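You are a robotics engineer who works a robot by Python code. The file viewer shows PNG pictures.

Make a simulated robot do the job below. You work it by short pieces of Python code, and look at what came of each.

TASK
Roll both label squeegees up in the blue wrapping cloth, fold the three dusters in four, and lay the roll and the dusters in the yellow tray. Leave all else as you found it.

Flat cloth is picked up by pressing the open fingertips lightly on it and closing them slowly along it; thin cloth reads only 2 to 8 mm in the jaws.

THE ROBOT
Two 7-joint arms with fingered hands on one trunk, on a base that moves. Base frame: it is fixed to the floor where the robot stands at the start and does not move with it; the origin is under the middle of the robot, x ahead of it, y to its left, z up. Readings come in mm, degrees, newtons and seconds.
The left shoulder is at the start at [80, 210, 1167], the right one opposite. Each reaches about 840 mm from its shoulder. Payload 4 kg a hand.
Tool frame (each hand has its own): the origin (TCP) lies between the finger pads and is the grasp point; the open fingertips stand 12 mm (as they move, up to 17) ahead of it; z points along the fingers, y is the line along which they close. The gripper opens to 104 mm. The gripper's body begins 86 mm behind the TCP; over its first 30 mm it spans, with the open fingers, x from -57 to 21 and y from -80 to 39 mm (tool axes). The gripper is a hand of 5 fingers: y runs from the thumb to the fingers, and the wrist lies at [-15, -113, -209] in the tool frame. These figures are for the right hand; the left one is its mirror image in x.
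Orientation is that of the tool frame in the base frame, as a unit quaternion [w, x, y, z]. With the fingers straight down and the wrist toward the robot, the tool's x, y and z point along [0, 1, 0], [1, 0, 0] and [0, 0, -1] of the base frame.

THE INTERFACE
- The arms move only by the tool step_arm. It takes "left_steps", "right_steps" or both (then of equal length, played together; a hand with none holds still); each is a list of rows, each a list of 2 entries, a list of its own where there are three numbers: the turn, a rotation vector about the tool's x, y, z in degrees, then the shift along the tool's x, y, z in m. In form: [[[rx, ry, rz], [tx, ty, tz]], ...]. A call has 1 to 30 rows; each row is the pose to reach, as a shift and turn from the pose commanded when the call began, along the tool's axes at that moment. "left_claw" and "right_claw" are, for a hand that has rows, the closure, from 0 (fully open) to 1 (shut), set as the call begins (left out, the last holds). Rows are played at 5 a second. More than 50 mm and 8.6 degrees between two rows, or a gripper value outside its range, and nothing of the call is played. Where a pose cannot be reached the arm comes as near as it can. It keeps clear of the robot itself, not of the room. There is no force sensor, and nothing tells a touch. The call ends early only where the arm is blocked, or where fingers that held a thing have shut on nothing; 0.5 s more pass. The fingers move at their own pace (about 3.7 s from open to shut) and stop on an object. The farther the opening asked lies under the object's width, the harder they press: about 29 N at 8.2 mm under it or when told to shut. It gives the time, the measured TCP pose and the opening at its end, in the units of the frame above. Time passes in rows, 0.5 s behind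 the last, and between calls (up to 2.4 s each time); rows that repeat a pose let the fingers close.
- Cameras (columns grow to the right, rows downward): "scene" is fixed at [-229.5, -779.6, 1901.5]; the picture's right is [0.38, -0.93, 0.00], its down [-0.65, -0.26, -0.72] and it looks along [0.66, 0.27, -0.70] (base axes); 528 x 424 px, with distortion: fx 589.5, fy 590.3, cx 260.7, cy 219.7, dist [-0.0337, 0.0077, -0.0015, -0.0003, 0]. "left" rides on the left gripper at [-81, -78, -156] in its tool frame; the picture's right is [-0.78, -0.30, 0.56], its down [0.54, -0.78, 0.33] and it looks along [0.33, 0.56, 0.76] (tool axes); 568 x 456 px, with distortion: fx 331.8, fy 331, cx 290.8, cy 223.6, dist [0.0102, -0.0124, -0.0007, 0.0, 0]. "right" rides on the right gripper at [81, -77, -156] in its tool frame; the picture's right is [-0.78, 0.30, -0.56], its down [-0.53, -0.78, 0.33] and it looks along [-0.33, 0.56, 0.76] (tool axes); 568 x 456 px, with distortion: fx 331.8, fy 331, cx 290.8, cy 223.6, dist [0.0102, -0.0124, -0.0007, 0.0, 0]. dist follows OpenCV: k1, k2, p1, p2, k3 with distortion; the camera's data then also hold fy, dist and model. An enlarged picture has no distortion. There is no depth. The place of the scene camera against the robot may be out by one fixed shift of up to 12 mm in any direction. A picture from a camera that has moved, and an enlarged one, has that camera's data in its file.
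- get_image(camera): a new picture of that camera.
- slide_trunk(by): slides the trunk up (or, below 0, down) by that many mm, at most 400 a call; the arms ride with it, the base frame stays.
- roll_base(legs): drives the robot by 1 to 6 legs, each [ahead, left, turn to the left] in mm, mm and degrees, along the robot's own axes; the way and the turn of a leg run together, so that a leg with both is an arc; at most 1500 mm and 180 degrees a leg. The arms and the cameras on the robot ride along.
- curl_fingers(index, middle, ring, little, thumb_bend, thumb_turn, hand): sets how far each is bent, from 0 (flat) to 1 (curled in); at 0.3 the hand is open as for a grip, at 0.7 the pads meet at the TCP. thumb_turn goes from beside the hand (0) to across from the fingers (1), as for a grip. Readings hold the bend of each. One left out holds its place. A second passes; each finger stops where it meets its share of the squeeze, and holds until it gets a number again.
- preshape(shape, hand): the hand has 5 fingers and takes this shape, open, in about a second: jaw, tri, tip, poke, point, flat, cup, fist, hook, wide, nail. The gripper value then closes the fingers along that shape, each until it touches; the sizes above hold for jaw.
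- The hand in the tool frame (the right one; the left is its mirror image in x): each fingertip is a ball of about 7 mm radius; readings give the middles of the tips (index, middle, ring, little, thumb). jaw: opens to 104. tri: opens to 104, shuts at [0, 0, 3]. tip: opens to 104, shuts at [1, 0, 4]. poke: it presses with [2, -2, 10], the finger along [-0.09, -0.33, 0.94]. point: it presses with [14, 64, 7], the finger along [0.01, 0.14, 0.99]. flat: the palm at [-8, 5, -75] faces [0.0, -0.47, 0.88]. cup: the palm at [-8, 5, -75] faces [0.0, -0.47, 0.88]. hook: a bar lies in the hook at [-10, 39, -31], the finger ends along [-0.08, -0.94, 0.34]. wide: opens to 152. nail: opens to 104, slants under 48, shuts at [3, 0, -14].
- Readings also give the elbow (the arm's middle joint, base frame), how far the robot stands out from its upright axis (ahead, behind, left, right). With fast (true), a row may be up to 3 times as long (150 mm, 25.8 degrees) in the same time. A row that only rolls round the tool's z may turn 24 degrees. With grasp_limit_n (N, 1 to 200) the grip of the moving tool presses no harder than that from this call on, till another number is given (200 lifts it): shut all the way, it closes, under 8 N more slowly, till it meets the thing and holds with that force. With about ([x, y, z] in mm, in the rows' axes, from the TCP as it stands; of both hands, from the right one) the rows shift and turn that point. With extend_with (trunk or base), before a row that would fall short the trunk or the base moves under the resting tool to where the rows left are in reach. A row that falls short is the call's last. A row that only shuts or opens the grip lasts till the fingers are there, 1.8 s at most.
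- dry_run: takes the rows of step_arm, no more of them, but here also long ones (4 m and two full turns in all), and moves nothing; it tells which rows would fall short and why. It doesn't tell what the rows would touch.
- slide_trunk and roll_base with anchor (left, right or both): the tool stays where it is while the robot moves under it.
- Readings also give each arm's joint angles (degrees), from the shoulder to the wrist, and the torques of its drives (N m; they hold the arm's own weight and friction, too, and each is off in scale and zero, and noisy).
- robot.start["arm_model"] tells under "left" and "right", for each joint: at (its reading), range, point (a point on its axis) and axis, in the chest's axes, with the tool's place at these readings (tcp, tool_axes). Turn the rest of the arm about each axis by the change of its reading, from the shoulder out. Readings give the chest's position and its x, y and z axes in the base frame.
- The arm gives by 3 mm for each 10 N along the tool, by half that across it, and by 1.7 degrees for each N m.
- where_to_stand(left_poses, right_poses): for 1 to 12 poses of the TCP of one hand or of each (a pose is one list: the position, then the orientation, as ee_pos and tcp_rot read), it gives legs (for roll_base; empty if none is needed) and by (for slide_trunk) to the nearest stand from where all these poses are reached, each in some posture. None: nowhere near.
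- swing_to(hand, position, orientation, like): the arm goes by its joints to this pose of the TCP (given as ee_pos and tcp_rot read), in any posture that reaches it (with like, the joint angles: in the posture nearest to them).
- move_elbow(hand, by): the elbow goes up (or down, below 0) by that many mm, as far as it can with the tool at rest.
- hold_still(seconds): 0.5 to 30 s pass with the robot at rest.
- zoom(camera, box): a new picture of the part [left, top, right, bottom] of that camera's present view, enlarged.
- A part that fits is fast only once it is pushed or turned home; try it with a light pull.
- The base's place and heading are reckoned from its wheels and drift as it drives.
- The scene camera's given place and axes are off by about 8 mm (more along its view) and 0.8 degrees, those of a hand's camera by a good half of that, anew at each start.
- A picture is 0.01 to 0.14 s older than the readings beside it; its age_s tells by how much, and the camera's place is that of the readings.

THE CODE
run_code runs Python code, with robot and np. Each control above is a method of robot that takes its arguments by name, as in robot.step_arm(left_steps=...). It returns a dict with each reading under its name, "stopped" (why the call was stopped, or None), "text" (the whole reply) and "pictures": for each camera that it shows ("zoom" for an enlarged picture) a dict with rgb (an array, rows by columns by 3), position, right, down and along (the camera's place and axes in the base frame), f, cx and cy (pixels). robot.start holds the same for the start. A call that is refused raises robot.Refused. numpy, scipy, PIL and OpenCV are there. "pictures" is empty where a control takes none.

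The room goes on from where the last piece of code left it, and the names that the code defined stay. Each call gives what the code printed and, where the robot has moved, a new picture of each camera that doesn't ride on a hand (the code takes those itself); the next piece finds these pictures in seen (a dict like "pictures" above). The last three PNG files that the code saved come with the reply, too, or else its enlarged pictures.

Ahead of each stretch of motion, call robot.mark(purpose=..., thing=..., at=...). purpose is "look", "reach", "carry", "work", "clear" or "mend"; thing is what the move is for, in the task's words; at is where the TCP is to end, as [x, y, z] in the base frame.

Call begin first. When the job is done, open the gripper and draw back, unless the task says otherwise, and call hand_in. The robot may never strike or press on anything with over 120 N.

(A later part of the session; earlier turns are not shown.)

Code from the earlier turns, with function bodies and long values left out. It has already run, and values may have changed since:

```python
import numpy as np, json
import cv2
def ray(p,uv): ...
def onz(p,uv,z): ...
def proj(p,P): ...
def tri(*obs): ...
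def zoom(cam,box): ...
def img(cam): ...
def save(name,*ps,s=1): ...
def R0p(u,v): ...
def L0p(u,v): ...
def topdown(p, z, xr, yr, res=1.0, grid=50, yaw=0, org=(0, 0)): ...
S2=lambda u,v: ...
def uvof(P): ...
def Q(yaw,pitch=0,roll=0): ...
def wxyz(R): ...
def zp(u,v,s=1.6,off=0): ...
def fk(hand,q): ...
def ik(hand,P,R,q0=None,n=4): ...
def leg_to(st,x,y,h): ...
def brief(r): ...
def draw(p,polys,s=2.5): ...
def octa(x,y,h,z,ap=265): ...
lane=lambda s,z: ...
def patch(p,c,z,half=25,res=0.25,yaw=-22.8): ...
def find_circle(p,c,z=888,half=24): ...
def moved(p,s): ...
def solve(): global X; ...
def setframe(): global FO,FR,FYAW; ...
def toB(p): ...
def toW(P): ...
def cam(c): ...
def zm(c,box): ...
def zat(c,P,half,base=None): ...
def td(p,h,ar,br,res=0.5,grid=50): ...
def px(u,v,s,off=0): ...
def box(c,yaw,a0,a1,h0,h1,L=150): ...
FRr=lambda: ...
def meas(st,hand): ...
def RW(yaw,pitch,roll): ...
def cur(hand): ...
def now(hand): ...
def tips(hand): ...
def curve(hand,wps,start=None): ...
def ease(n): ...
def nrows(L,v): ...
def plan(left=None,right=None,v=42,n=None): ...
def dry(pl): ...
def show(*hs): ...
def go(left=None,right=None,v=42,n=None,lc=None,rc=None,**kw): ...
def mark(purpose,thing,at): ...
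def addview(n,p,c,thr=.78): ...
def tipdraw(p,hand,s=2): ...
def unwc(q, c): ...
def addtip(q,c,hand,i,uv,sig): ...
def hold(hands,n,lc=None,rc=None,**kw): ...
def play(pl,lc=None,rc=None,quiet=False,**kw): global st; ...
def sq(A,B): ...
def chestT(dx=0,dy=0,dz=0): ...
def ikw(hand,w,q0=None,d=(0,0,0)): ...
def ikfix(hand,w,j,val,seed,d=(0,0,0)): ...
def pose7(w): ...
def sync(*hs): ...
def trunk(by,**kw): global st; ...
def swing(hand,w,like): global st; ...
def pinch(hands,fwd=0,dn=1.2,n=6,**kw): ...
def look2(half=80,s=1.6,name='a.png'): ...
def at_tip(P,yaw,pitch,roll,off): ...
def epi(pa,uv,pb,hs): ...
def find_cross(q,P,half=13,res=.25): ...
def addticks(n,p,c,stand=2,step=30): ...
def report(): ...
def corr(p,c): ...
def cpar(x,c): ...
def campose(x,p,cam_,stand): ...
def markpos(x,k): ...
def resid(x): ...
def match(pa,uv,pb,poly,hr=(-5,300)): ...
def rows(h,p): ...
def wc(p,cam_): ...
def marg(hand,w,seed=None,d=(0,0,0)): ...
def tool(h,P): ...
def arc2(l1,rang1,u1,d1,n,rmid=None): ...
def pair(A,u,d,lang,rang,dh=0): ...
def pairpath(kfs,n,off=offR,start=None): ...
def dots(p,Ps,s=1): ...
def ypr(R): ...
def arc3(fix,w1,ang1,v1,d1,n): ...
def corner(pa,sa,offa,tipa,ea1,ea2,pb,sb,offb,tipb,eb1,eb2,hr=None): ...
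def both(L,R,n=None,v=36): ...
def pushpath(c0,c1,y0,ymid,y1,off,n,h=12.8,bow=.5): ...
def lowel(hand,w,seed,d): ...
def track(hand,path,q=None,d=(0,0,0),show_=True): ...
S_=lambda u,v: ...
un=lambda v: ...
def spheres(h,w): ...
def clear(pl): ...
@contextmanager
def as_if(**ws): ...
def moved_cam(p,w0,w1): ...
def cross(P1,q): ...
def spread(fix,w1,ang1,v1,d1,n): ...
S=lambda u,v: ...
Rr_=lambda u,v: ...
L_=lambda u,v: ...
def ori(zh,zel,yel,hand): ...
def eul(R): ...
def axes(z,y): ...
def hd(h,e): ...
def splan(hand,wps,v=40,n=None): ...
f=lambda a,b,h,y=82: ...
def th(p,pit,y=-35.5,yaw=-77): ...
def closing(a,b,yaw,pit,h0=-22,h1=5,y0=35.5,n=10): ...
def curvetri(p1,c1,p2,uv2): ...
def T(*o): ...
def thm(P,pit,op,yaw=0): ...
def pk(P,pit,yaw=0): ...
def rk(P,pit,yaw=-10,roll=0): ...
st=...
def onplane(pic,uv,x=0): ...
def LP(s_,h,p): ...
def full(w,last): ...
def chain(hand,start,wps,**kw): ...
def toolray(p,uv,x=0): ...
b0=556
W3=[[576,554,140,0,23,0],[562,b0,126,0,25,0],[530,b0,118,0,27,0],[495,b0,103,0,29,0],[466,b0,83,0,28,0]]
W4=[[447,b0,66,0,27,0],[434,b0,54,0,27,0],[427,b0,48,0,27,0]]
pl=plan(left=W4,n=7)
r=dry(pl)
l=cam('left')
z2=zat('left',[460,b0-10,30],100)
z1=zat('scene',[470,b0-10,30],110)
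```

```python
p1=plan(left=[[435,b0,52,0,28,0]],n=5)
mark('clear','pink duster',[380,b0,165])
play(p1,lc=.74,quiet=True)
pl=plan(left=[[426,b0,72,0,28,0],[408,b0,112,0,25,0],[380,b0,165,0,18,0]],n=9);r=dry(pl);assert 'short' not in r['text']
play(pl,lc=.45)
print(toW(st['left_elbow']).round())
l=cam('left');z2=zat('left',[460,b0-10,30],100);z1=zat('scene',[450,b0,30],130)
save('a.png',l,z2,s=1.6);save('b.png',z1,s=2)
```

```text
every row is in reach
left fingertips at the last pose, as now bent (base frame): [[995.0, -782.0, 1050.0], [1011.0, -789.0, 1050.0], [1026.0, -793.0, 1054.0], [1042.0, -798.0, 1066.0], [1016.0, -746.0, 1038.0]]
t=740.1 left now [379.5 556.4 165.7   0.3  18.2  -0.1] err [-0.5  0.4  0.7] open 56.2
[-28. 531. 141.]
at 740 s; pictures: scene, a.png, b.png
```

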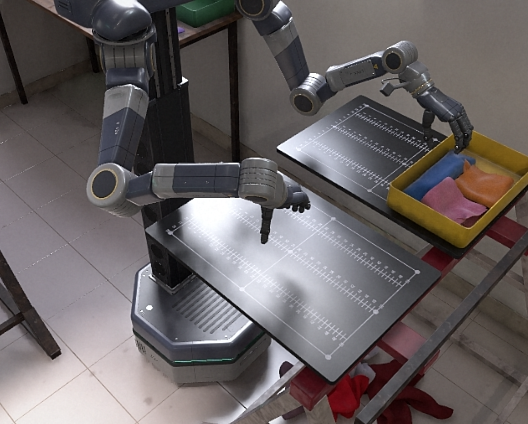

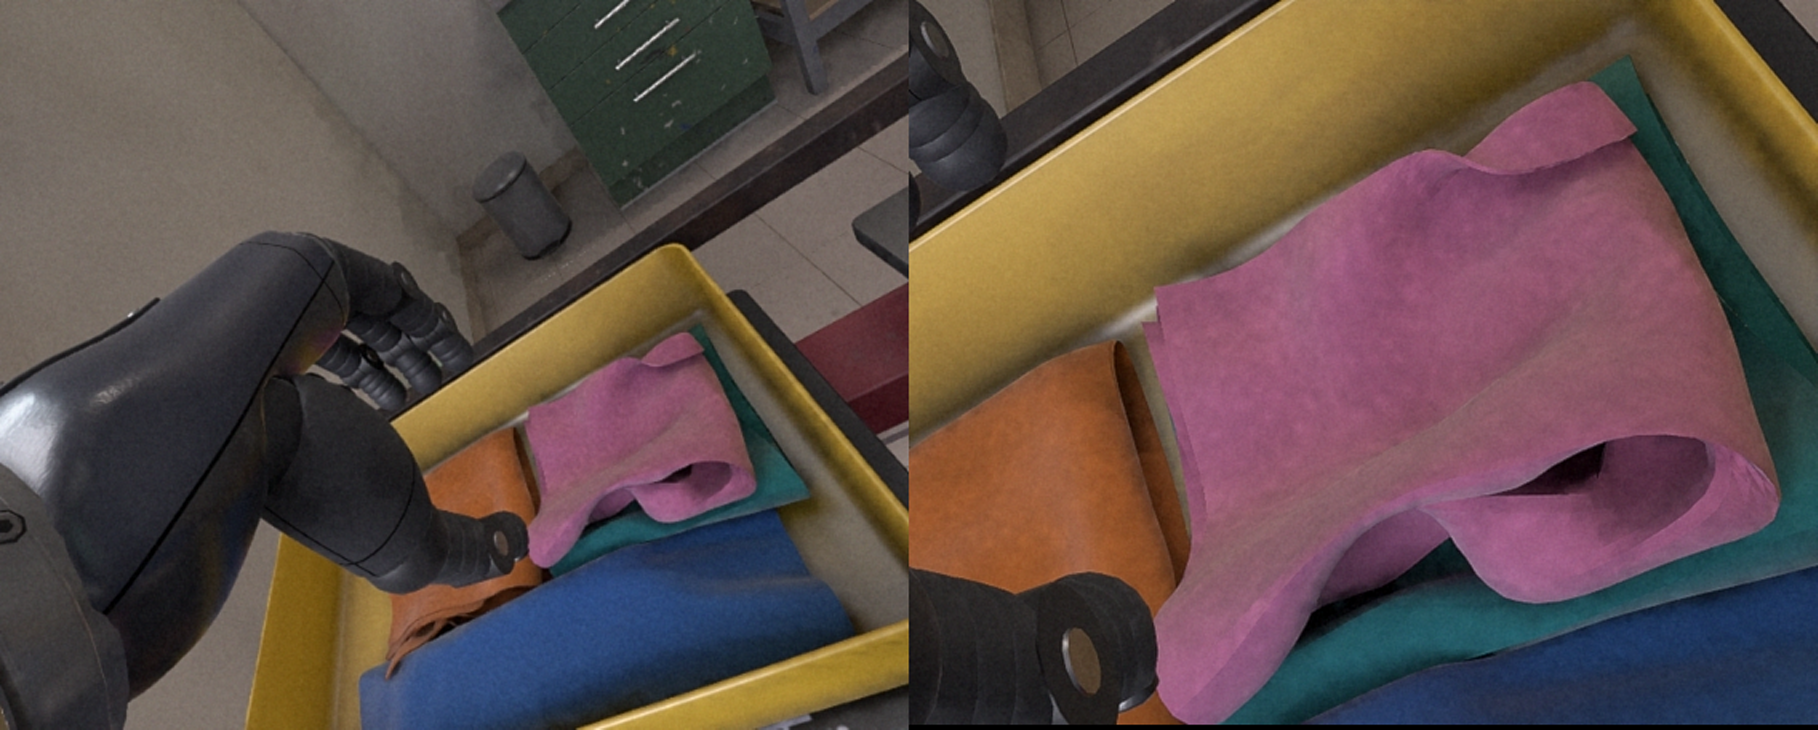

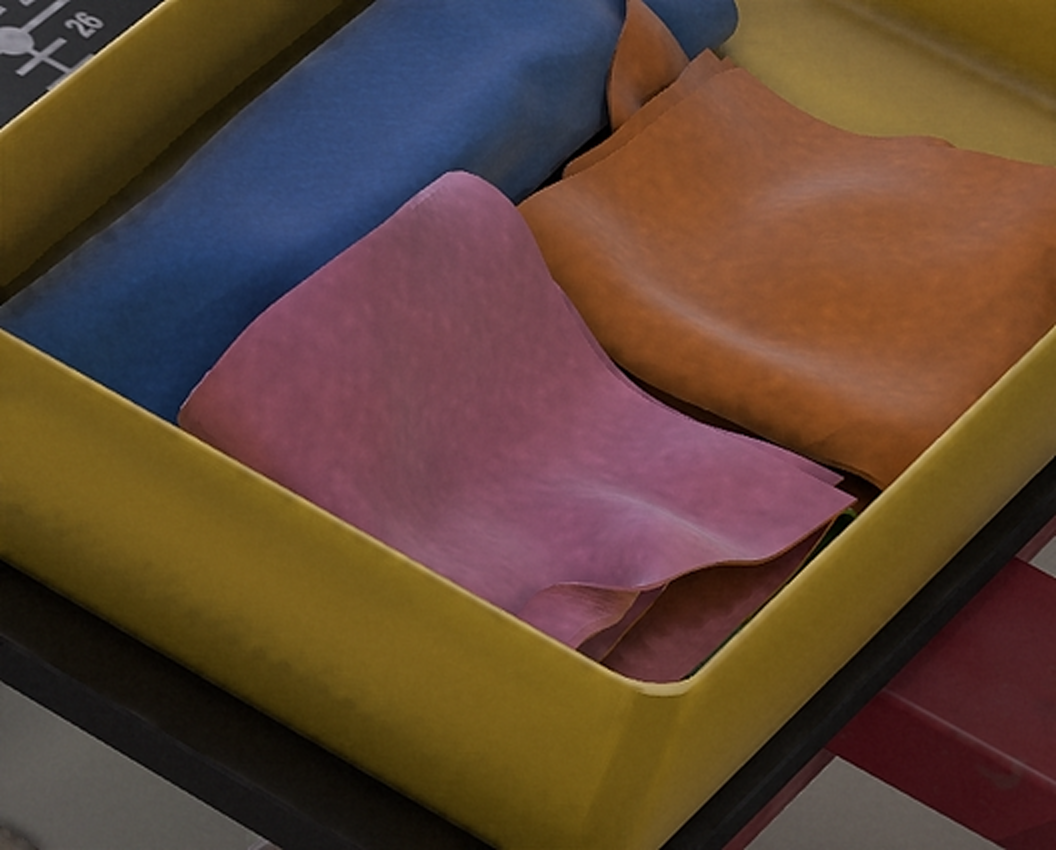

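```python
print('c1',tri((z1,px(857,499,2)),(z2,px(1156,287,1.6,909))))
print('c2',tri((z1,px(843,481,2)),(z2,px(1143,323,1.6,909))))
print('cuff notch',tri((z1,px(560,583,2)),(z2,px(1470,155,1.6,909))))
print('spine top corner',tri((z1,px(182,410,2)),(z2,px(1705,440,1.6,909))))
print('top loop end',tri((z1,px(460,175,2)),(z2,px(1175,700,1.6,909))))
for uv in ((1400,505),(1500,480),(1600,440),(1300,590)):
    print(uv,match(z2,px(*uv,1.6,909),z1) if False else [ (onz(z2,px(*uv,1.6,909),h).round(0),(proj(z1,onz(z2,px(*uv,1.6,909),h))[0]*2).round()) for h in (50,60,70,80)])
z3=zat('right',[430,b0,40],110);save('a.png',z3,s=1.6)
```

```text
c1 (array([518.8, 593.1,  26.9]), [1.1, 1.1])
c2 (array([512.1, 600.2,  24.2]), [0.8, 0.8])
cuff notch (array([488. , 503. ,  40.3]), [1.3, 1.3])
spine top corner (array([393.8, 488.2,  47. ]), [5.3, 5.3])
top loop end (array([394.5, 600.2,  53.2]), [1.5, 1.5])
(1400, 505) [(array([412., 545.,  50.]), array([392., 320.])), (array([405., 542.,  60.]), array([372., 282.])), (array([398., 539.,  70.]), array([352., 245.])), (array([392., 536.,  80.]), array([332., 207.]))]
(1500, 480) [(array([407., 526.,  50.]), array([334., 347.])), (array([401., 524.,  60.]), array([317., 308.])), (array([394., 522.,  70.]), array([299., 270.])), (array([388., 520.,  80.]), array([280., 231.]))]
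(1600, 440) [(array([405., 507.,  50.]), array([287., 380.])), (array([399., 506.,  60.]), array([271., 340.])), (array([393., 504.,  70.]), array([254., 300.])), (array([386., 503.,  80.]), array([238., 259.]))]
(1300, 590) [(array([405., 569.,  50.]), array([421., 262.])), (array([398., 565.,  60.]), array([400., 227.])), (array([392., 562.,  70.]), array([379., 192.])), (array([386., 558.,  80.]), array([357., 157.]))]
at 740 s; pictures: a.png
```

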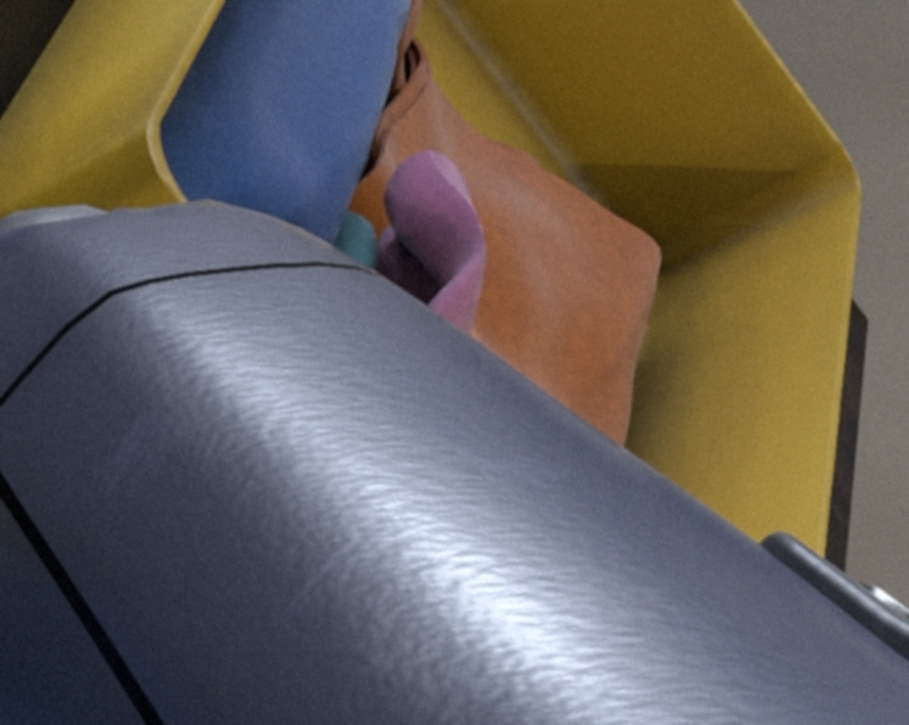

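```python
za=zat('left',[410,545,40],70);zb=zat('left',[400,690,25],90)
save('a.png',za,zb,s=1.6)
zc=zat('scene',[420,720,25],110);save('b.png',zc,s=2)
```

```text
at 740 s; pictures: a.png, b.png
```

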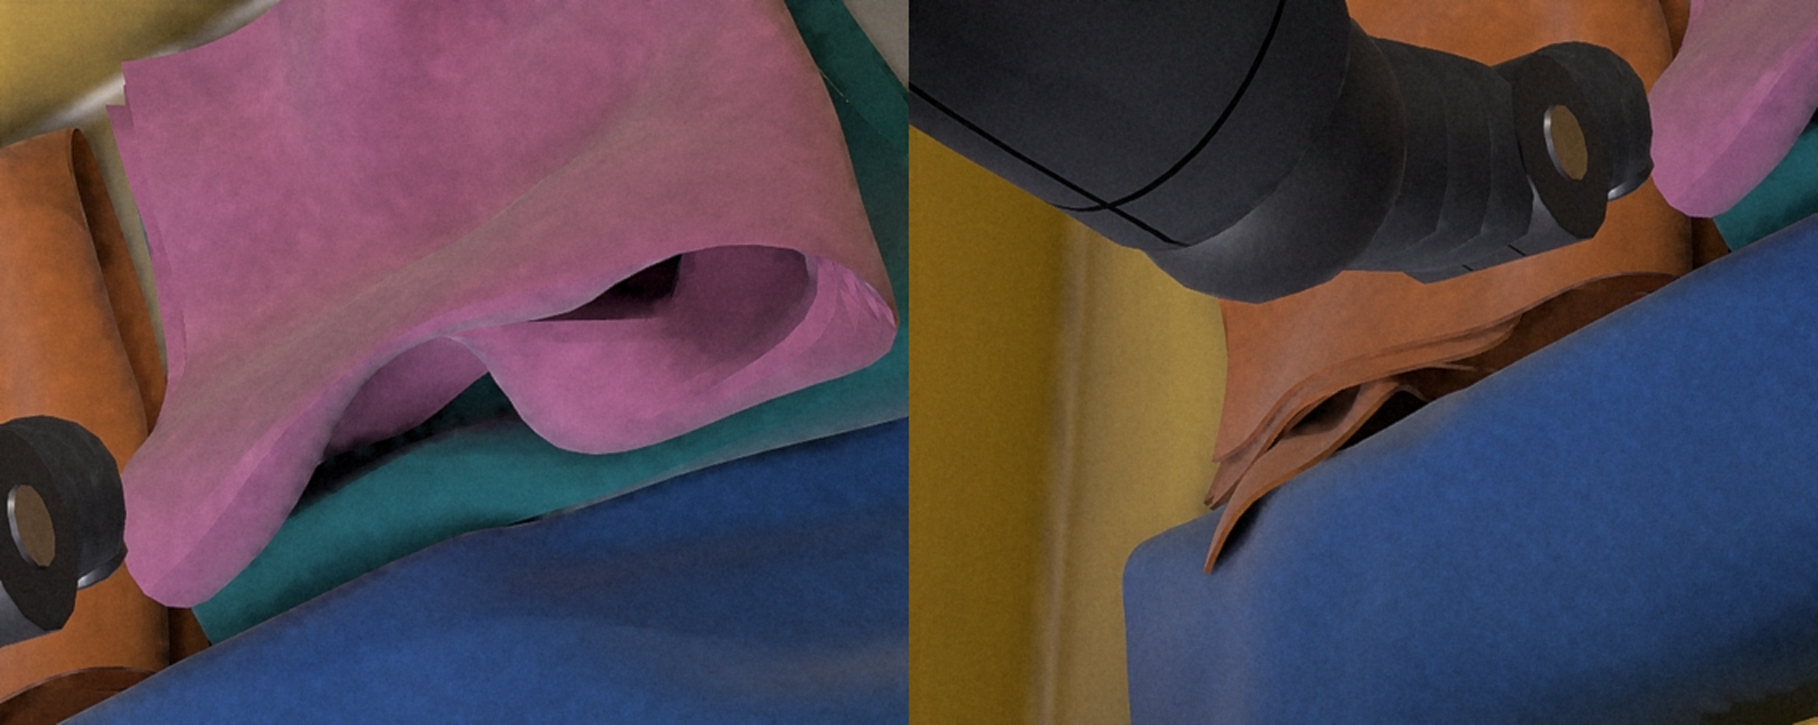

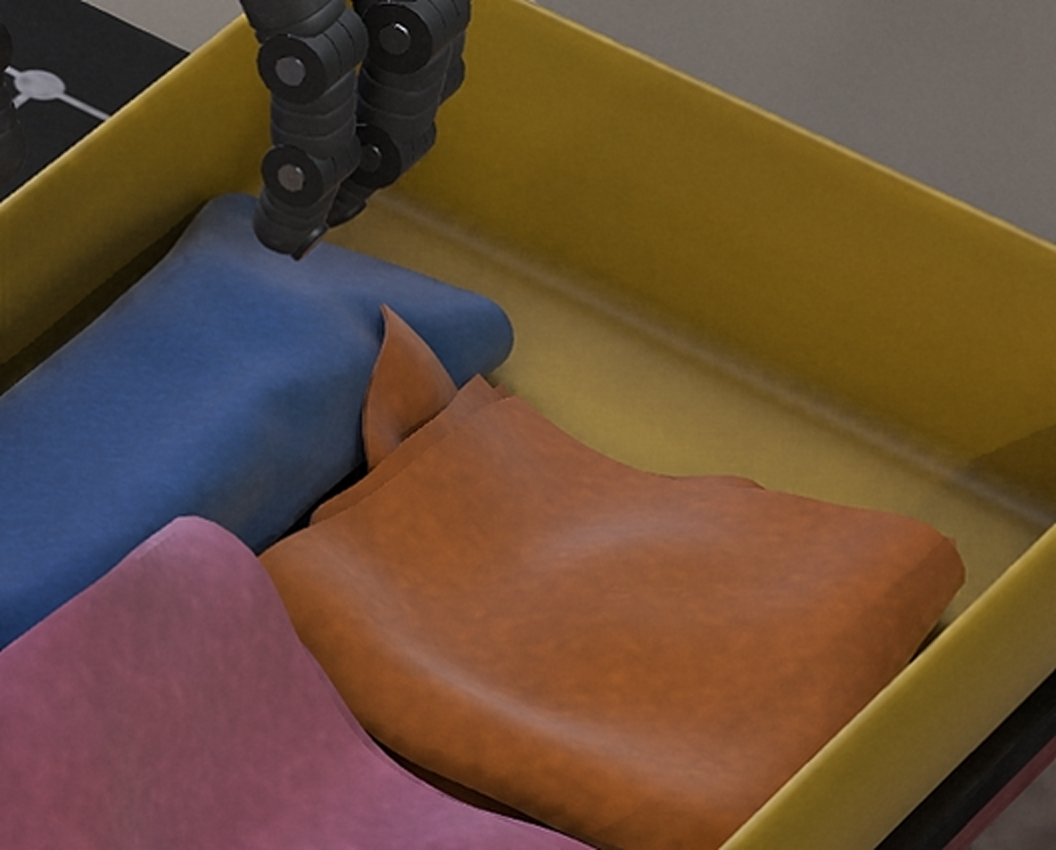

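```python
print([onz(z3,px(388,252,1.6),h).round(0) for h in (20,30,40)],[onz(z3,px(420,175,1.6),h).round(0) for h in (50,60)])
print('crown low',[onz(za,px(455,340,1.6),h).round(0) for h in (45,50,55,60)])
for pit in (-8,0,5):
    Wp=[at_tip([410,548,95],0,pit+3,0,[11,36,4]),at_tip([414,548,62],0,pit,0,[11,36,4]),at_tip([414,548,38],0,pit,0,[11,36,4])]
    pl=plan(left=Wp,n=11);r=dry(pl);track('left',pl['left']);print(np.round(Wp[-1]),'thumb',np.round(Wp[-1][:3]+RW(*Wp[-1][3:]).apply([0,-36,3])))
```

```text
[array([416., 612.,  20.]), array([407., 589.,  30.]), array([399., 566.,  40.])] [array([391., 583.,  50.]), array([383., 559.,  60.])]
crown low [array([411., 543.,  45.]), array([408., 541.,  50.]), array([405., 540.,  55.]), array([402., 539.,  60.])]
left hand would fall short: row 4, 5, 6, 7, 8, 9, 10, 11 (row 4: joint 5, 7 at its end (1 is at the shoulder); short by 9.0 mm and 4.0 degrees; another posture of the arm reaches the last pose; with extend_with the robot looks for a place from which the rows are in reach)
left fingertips at the last pose, as now bent (base frame): [[973.0, -788.0, 921.0], [989.0, -794.0, 921.0], [1004.0, -801.0, 925.0], [1017.0, -810.0, 936.0], [1005.0, -723.0, 932.0]]
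left lowest elbow [-22. 534. 144.] last [ 14. 538. 168.] [  17.   43.  -15.   64. -164.   77.  172.]
[379. 537.  47.   0.  -8.   0.] thumb [343. 537.  49.]
left hand would fall short: row 5, 6, 7, 8, 9, 10, 11 (row 5: joint 5, 7 at its end (1 is at the shoulder); short by 16.0 mm and 3.0 degrees; another posture of the arm reaches the last pose; with extend_with the robot looks for a place from which the rows are in reach)
left fingertips at the last pose, as now bent (base frame): [[973.0, -788.0, 921.0], [989.0, -794.0, 921.0], [1004.0, -800.0, 925.0], [1018.0, -808.0, 937.0], [1005.0, -722.0, 921.0]]
left lowest elbow [-24. 533. 142.] last [-17. 534. 147.] [  20.   36.  -17.   72. -164.   70.  172.]
[378. 537.  42.   0.   0.   0.] thumb [342. 537.  39.]
left hand would fall short: row 5, 6, 7, 8, 9, 10, 11 (row 5: joint 5, 7 at its end (1 is at the shoulder); short by 8.0 mm and 1.0 degrees; another posture of the arm reaches the last pose; with extend_with the robot looks for a place from which the rows are in reach)
left fingertips at the last pose, as now bent (base frame): [[973.0, -788.0, 921.0], [989.0, -794.0, 921.0], [1005.0, -800.0, 925.0], [1018.0, -806.0, 937.0], [1005.0, -722.0, 915.0]]
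left lowest elbow [-36. 531. 136.] last [-36. 531. 136.] [  21.   32.  -18.   76. -164.   64.  172.]
[378. 537.  39.   0.   5.   0.] thumb [342. 537.  33.]
at 740 s; pictures: scene
```

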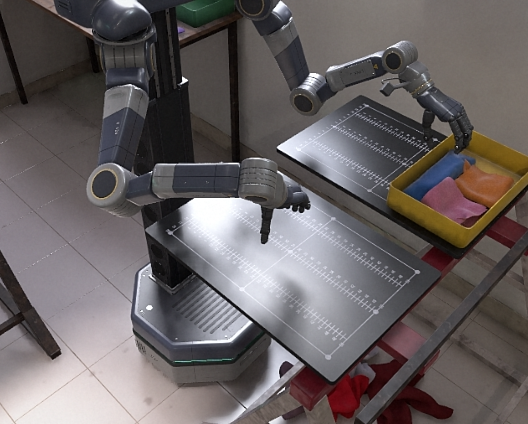

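```python
for yw_,pit in ((-20,-4),(-25,-4),(-30,-4)):
    Wp=[at_tip([412,550,110],yw_*.8,pit+6,0,[11,36,4]),at_tip([415,548,70],yw_,pit,0,[11,36,4]),at_tip([415,548,38],yw_,pit,0,[11,36,4])]
    pl=plan(left=Wp,n=10);r=dry(pl);track('left',pl['left']);print(np.round(Wp[-1]),'thumb',np.round(Wp[-1][:3]+RW(*Wp[-1][3:]).apply([0,-36,3])))
```

```text
every row is in reach
left fingertips at the last pose, as now bent (base frame): [[975.0, -784.0, 921.0], [988.0, -795.0, 921.0], [1001.0, -806.0, 925.0], [1010.0, -818.0, 937.0], [1028.0, -733.0, 927.0]]
left lowest elbow [-23. 534. 143.] last [  9. 548. 167.] [  21.   43.  -15.   63. -153.   76.  149.]
[378. 550.  45. -20.  -4.   0.] thumb [344. 562.  44.]
every row is in reach
left fingertips at the last pose, as now bent (base frame): [[977.0, -783.0, 921.0], [988.0, -795.0, 921.0], [1000.0, -807.0, 925.0], [1008.0, -820.0, 937.0], [1034.0, -737.0, 927.0]]
left lowest elbow [-23. 534. 144.] last [ 13. 553. 172.] [  22.   44.  -15.   60. -150.   77.  143.]
[378. 553.  45. -25.  -4.   0.] thumb [345. 568.  44.]
every row is in reach
left fingertips at the last pose, as now bent (base frame): [[978.0, -782.0, 921.0], [988.0, -795.0, 921.0], [999.0, -808.0, 925.0], [1006.0, -822.0, 937.0], [1038.0, -741.0, 927.0]]
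left lowest elbow [-23. 535. 144.] last [ 18. 558. 178.] [  22.   46.  -15.   58. -147.   78.  137.]
[379. 556.  45. -30.  -4.   0.] thumb [347. 574.  44.]
at 740 s; pictures: scene
```

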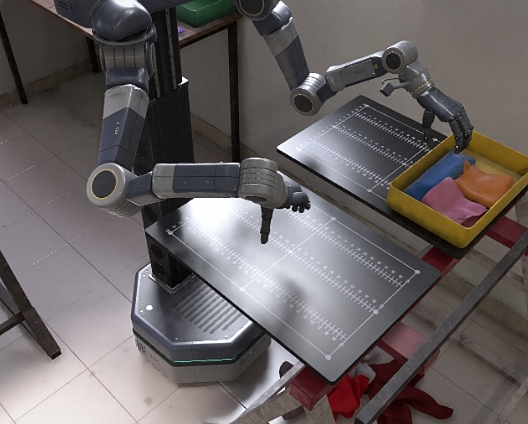

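```python
yw_,pit=-20,-6
Wp=[at_tip([412,550,112],yw_*.8,pit+7,0,[11,36,4]),at_tip([415,548,72],yw_,pit,0,[11,36,4]),at_tip([415,548,37],yw_,pit,0,[11,36,4])]
pl=plan(left=Wp,n=10);r=dry(pl);assert 'short' not in r['text']
mark('work','pink duster: pat its fold flat',Wp[-1])
play(pl);print(tips('left').round(0))
z2=zat('left',[415,540,35],75);z1=zat('scene',[440,550,30],120)
save('a.png',z2,z1,s=1.6)
```

```text
every row is in reach
left fingertips at the last pose, as now bent (base frame): [[976.0, -784.0, 920.0], [988.0, -795.0, 920.0], [1001.0, -807.0, 924.0], [1010.0, -819.0, 935.0], [1028.0, -733.0, 928.0]]
t=742.4 left now [378.  550.3  44.9 -20.   -5.9  -0. ] err [0.  0.5 0.2] open 56.2
[[409. 533.  37.]
 [415. 548.  37.]
 [421. 563.  42.]
 [430. 578.  53.]
 [343. 564.  46.]]
at 743 s; pictures: scene, a.png
```

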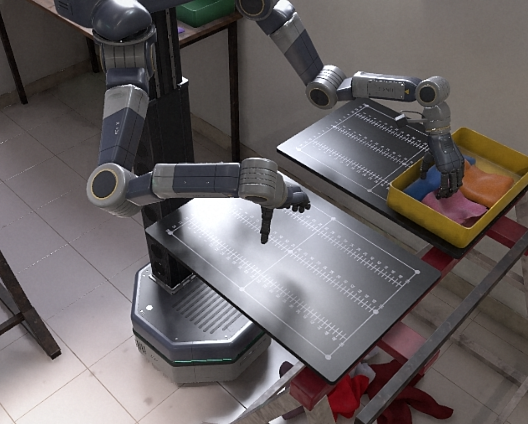

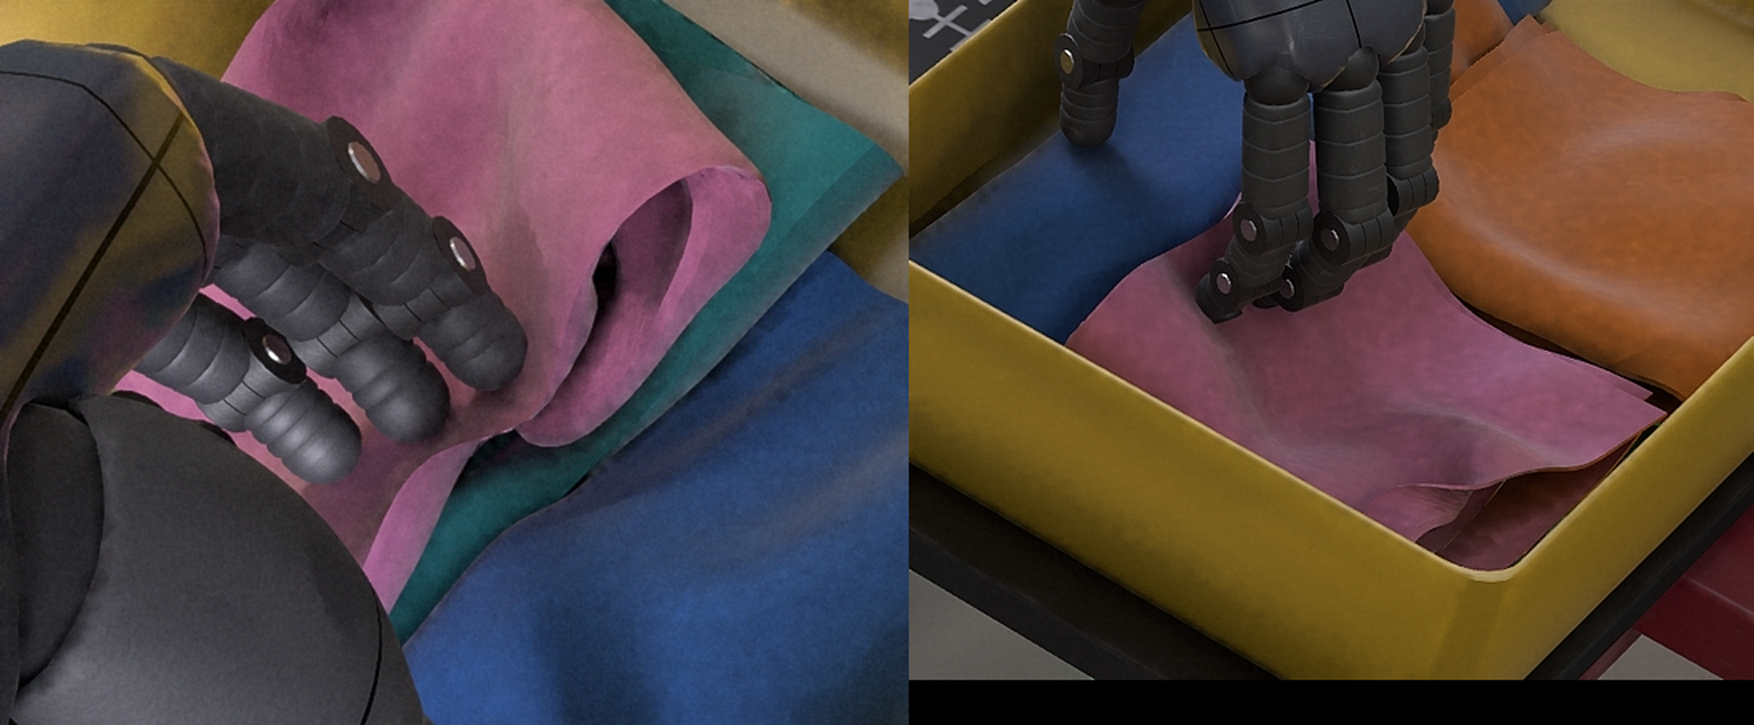

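```python
park=[255,575,205,-22,8,0]
mark('clear','pink duster',park)
p1=plan(left=[[378,550,75,-20,-6,0],[370,552,125,-20,-3,0]],n=5)
r=dry(plan(left=[[378,550,75,-20,-6,0],[370,552,125,-20,-3,0],[335,560,175,-21,2,0],park],n=14));assert 'short' not in r['text']
play(p1,quiet=True)
play(plan(left=[[335,560,175,-21,2,0],park],n=9),lc=0)
print(toW(st['left_elbow']).round(),tips('left').round())
l=cam('left');z2=zat('left',[450,550,30],110);z1=zat('scene',[435,620,30],200)
save('a.png',l,z2,s=1.6);save('b.png',z1,s=2)
```

```text
every row is in reach
left fingertips at the last pose, as now bent (base frame): [[1043.0, -678.0, 1088.0], [1055.0, -689.0, 1088.0], [1067.0, -700.0, 1092.0], [1079.0, -711.0, 1105.0], [1097.0, -629.0, 1079.0]]
t=746.1 left now [254.5 575.2 205.1 -21.9   7.9   0.2] err [-0.5  0.2  0.1] open 97.0
[-32. 569. 152.] [[307. 548. 210.]
 [313. 563. 209.]
 [319. 579. 213.]
 [321. 595. 231.]
 [201. 597. 195.]]
at 747 s; pictures: scene, a.png, b.png
```

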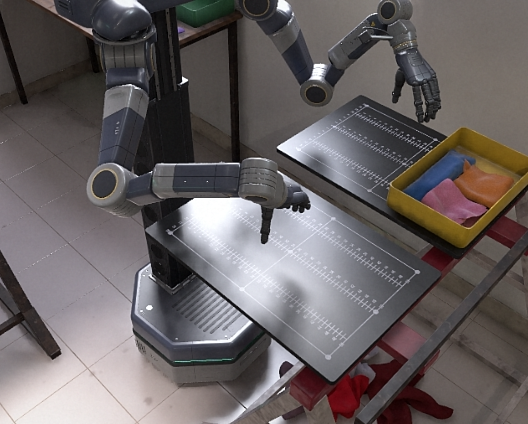

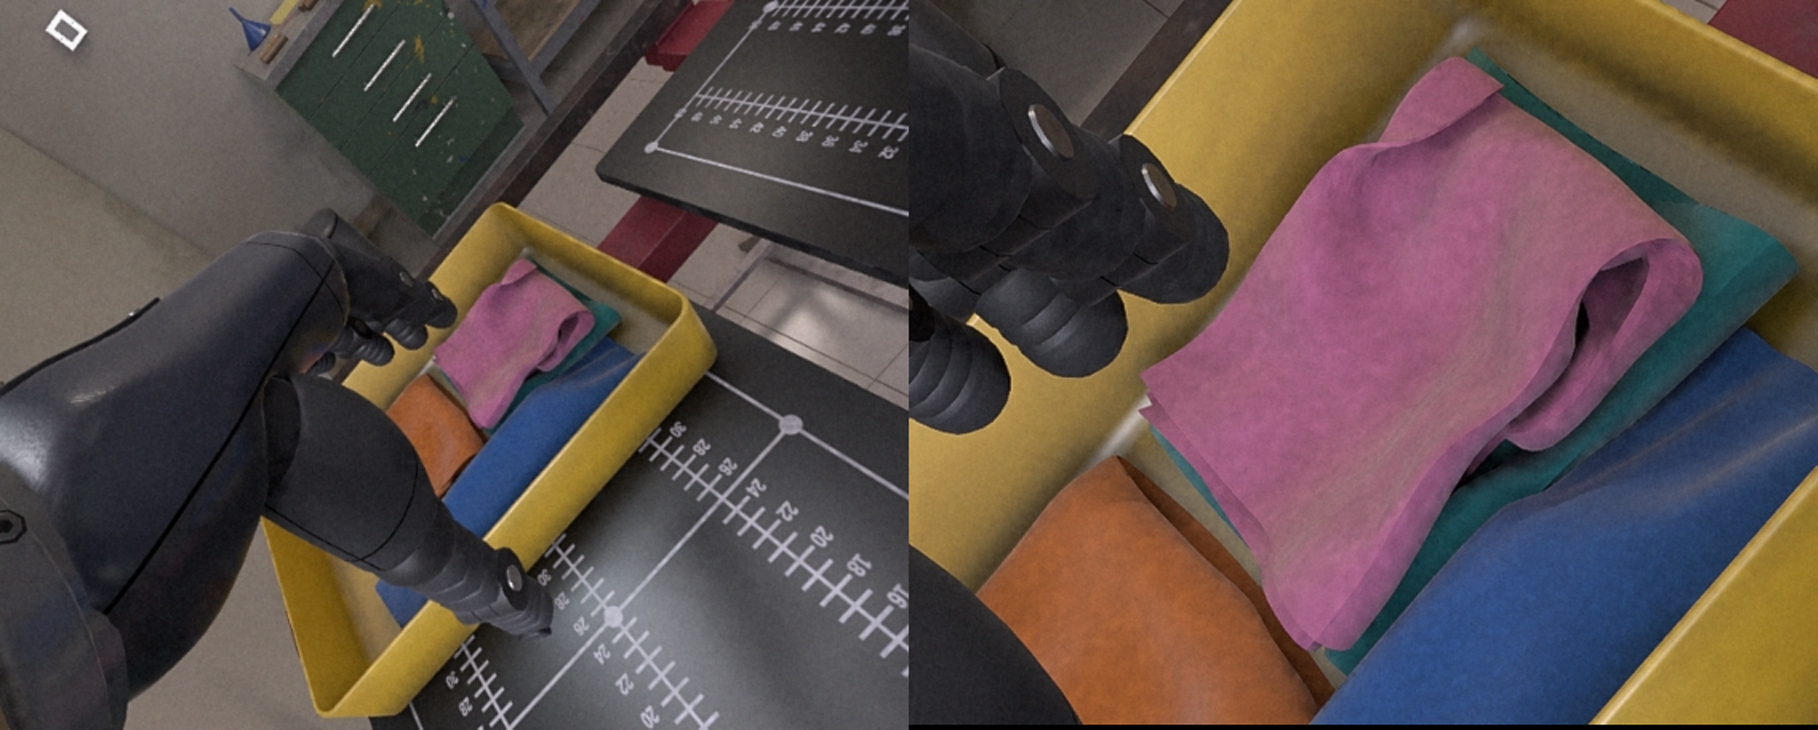

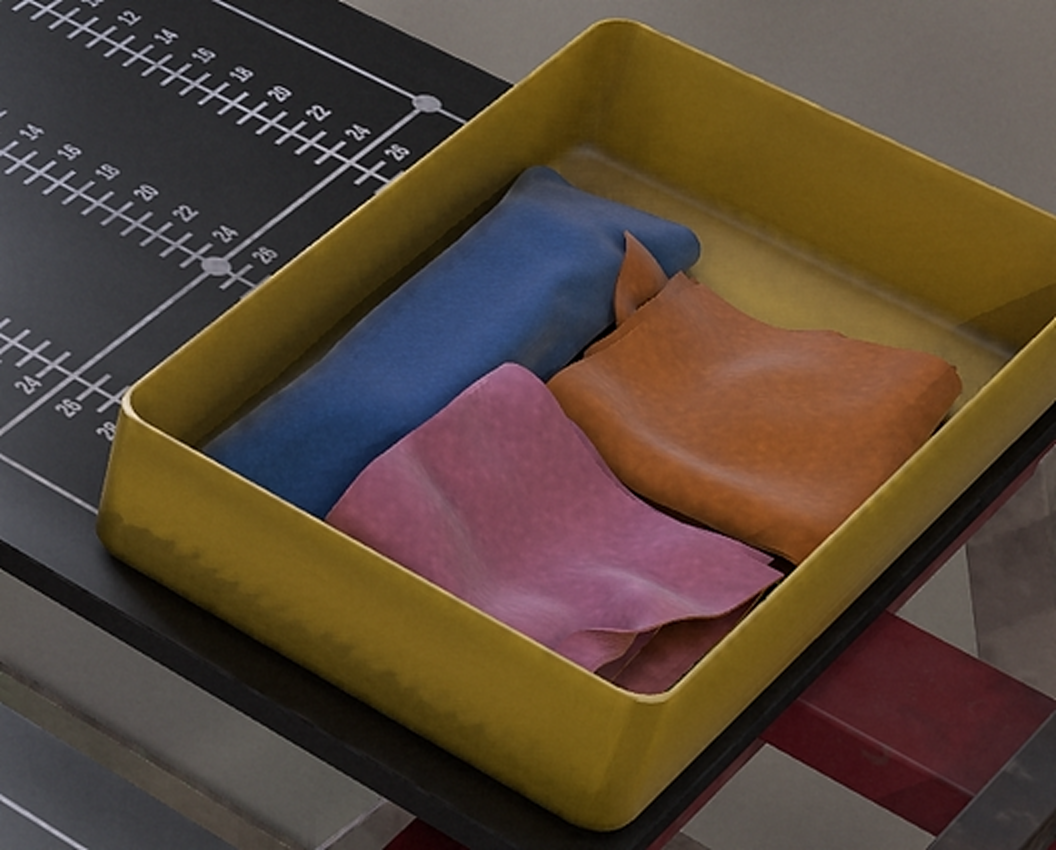

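```python
s0=robot.start['pictures']['scene']['rgb'];s1=cam('scene')['rgb']
save('a.png',s0,s1,s=1.7)
d=np.abs(cv2.GaussianBlur(s0,(5,5),0).astype(int)-cv2.GaussianBlur(s1,(5,5),0).astype(int)).max(2)
save('b.png',np.dstack([np.clip(d*4,0,255).astype(np.uint8)]*3),s=1.7)
print('pink top loop end',tri((z1,px(512,365,2)),(z2,px(1325,640,1.6,909))))
print('c1',tri((z1,px(783,574,2)),(z2,px(1141,375,1.6,909))))
```

```text
pink top loop end (array([392.2, 602. ,  45.2]), [3.1, 3.1])
c1 (array([519.5, 593.8,  25.5]), [1.5, 1.5])
at 749 s; pictures: a.png, b.png
```

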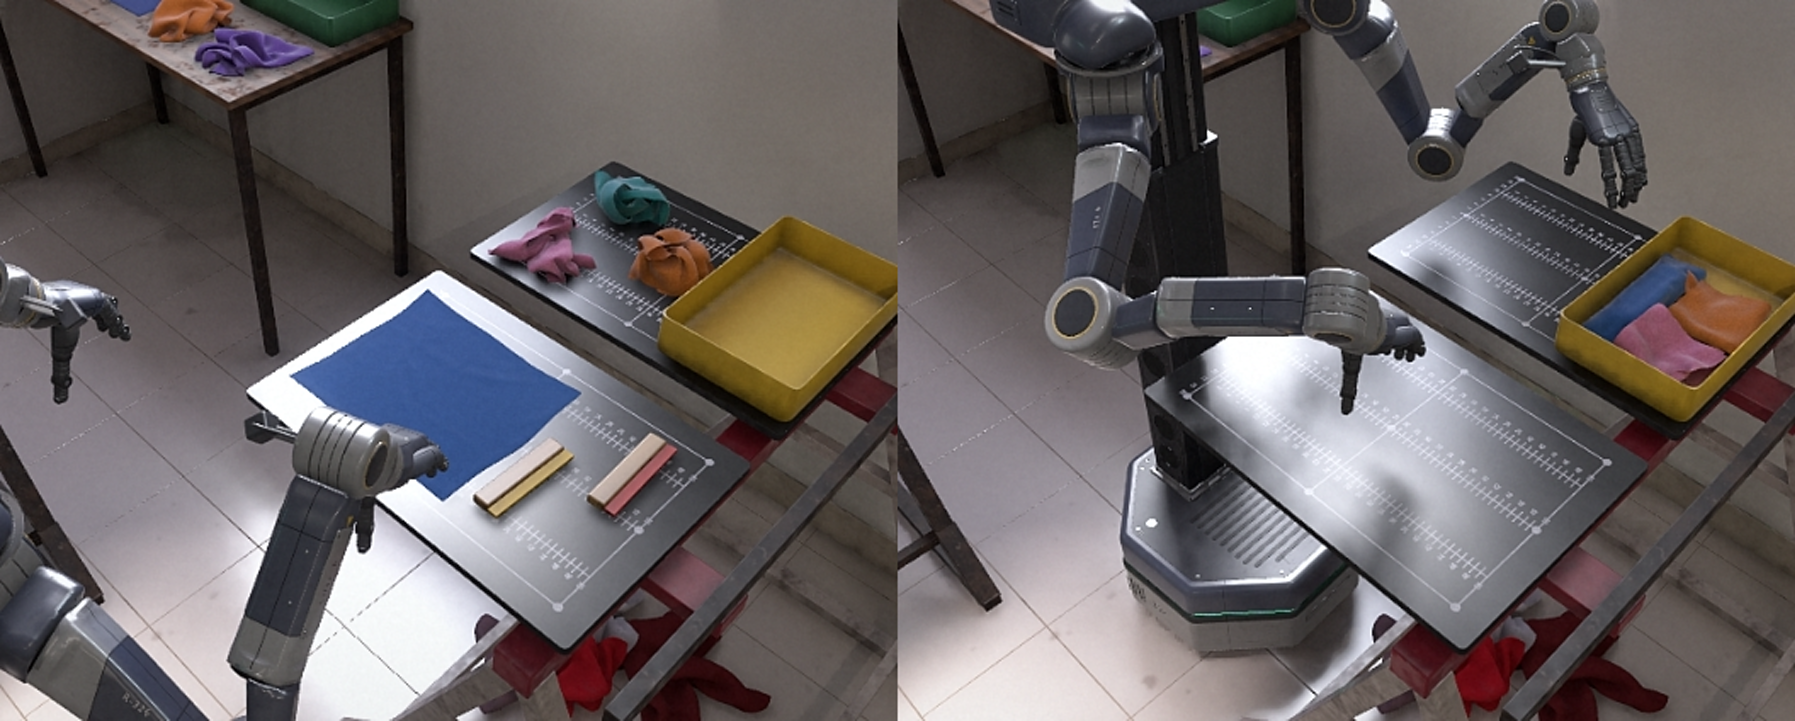

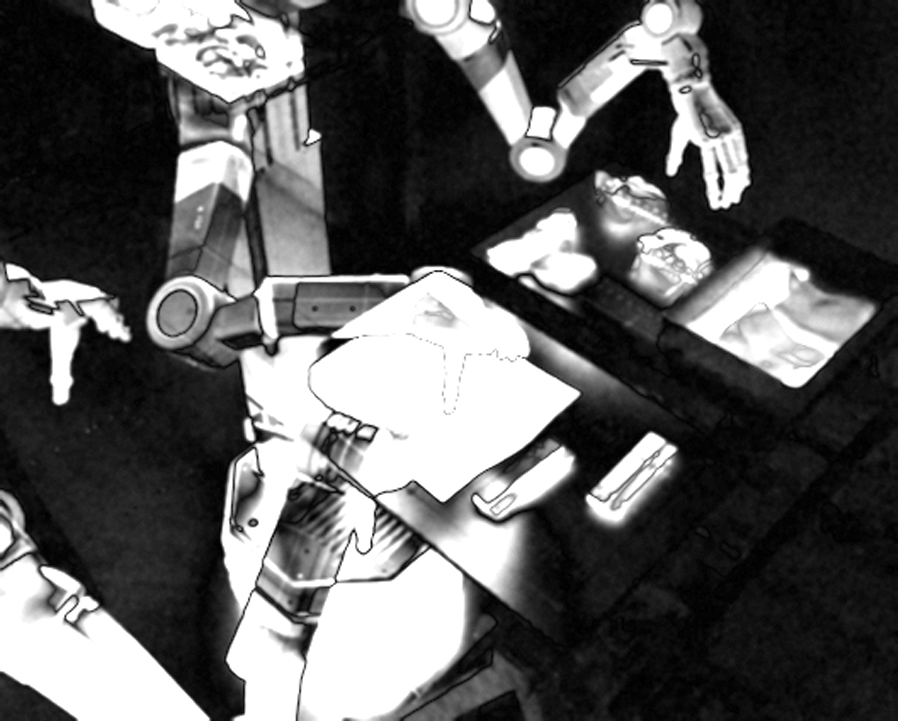

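Request:
hand_in()

```text
Handed in.
```

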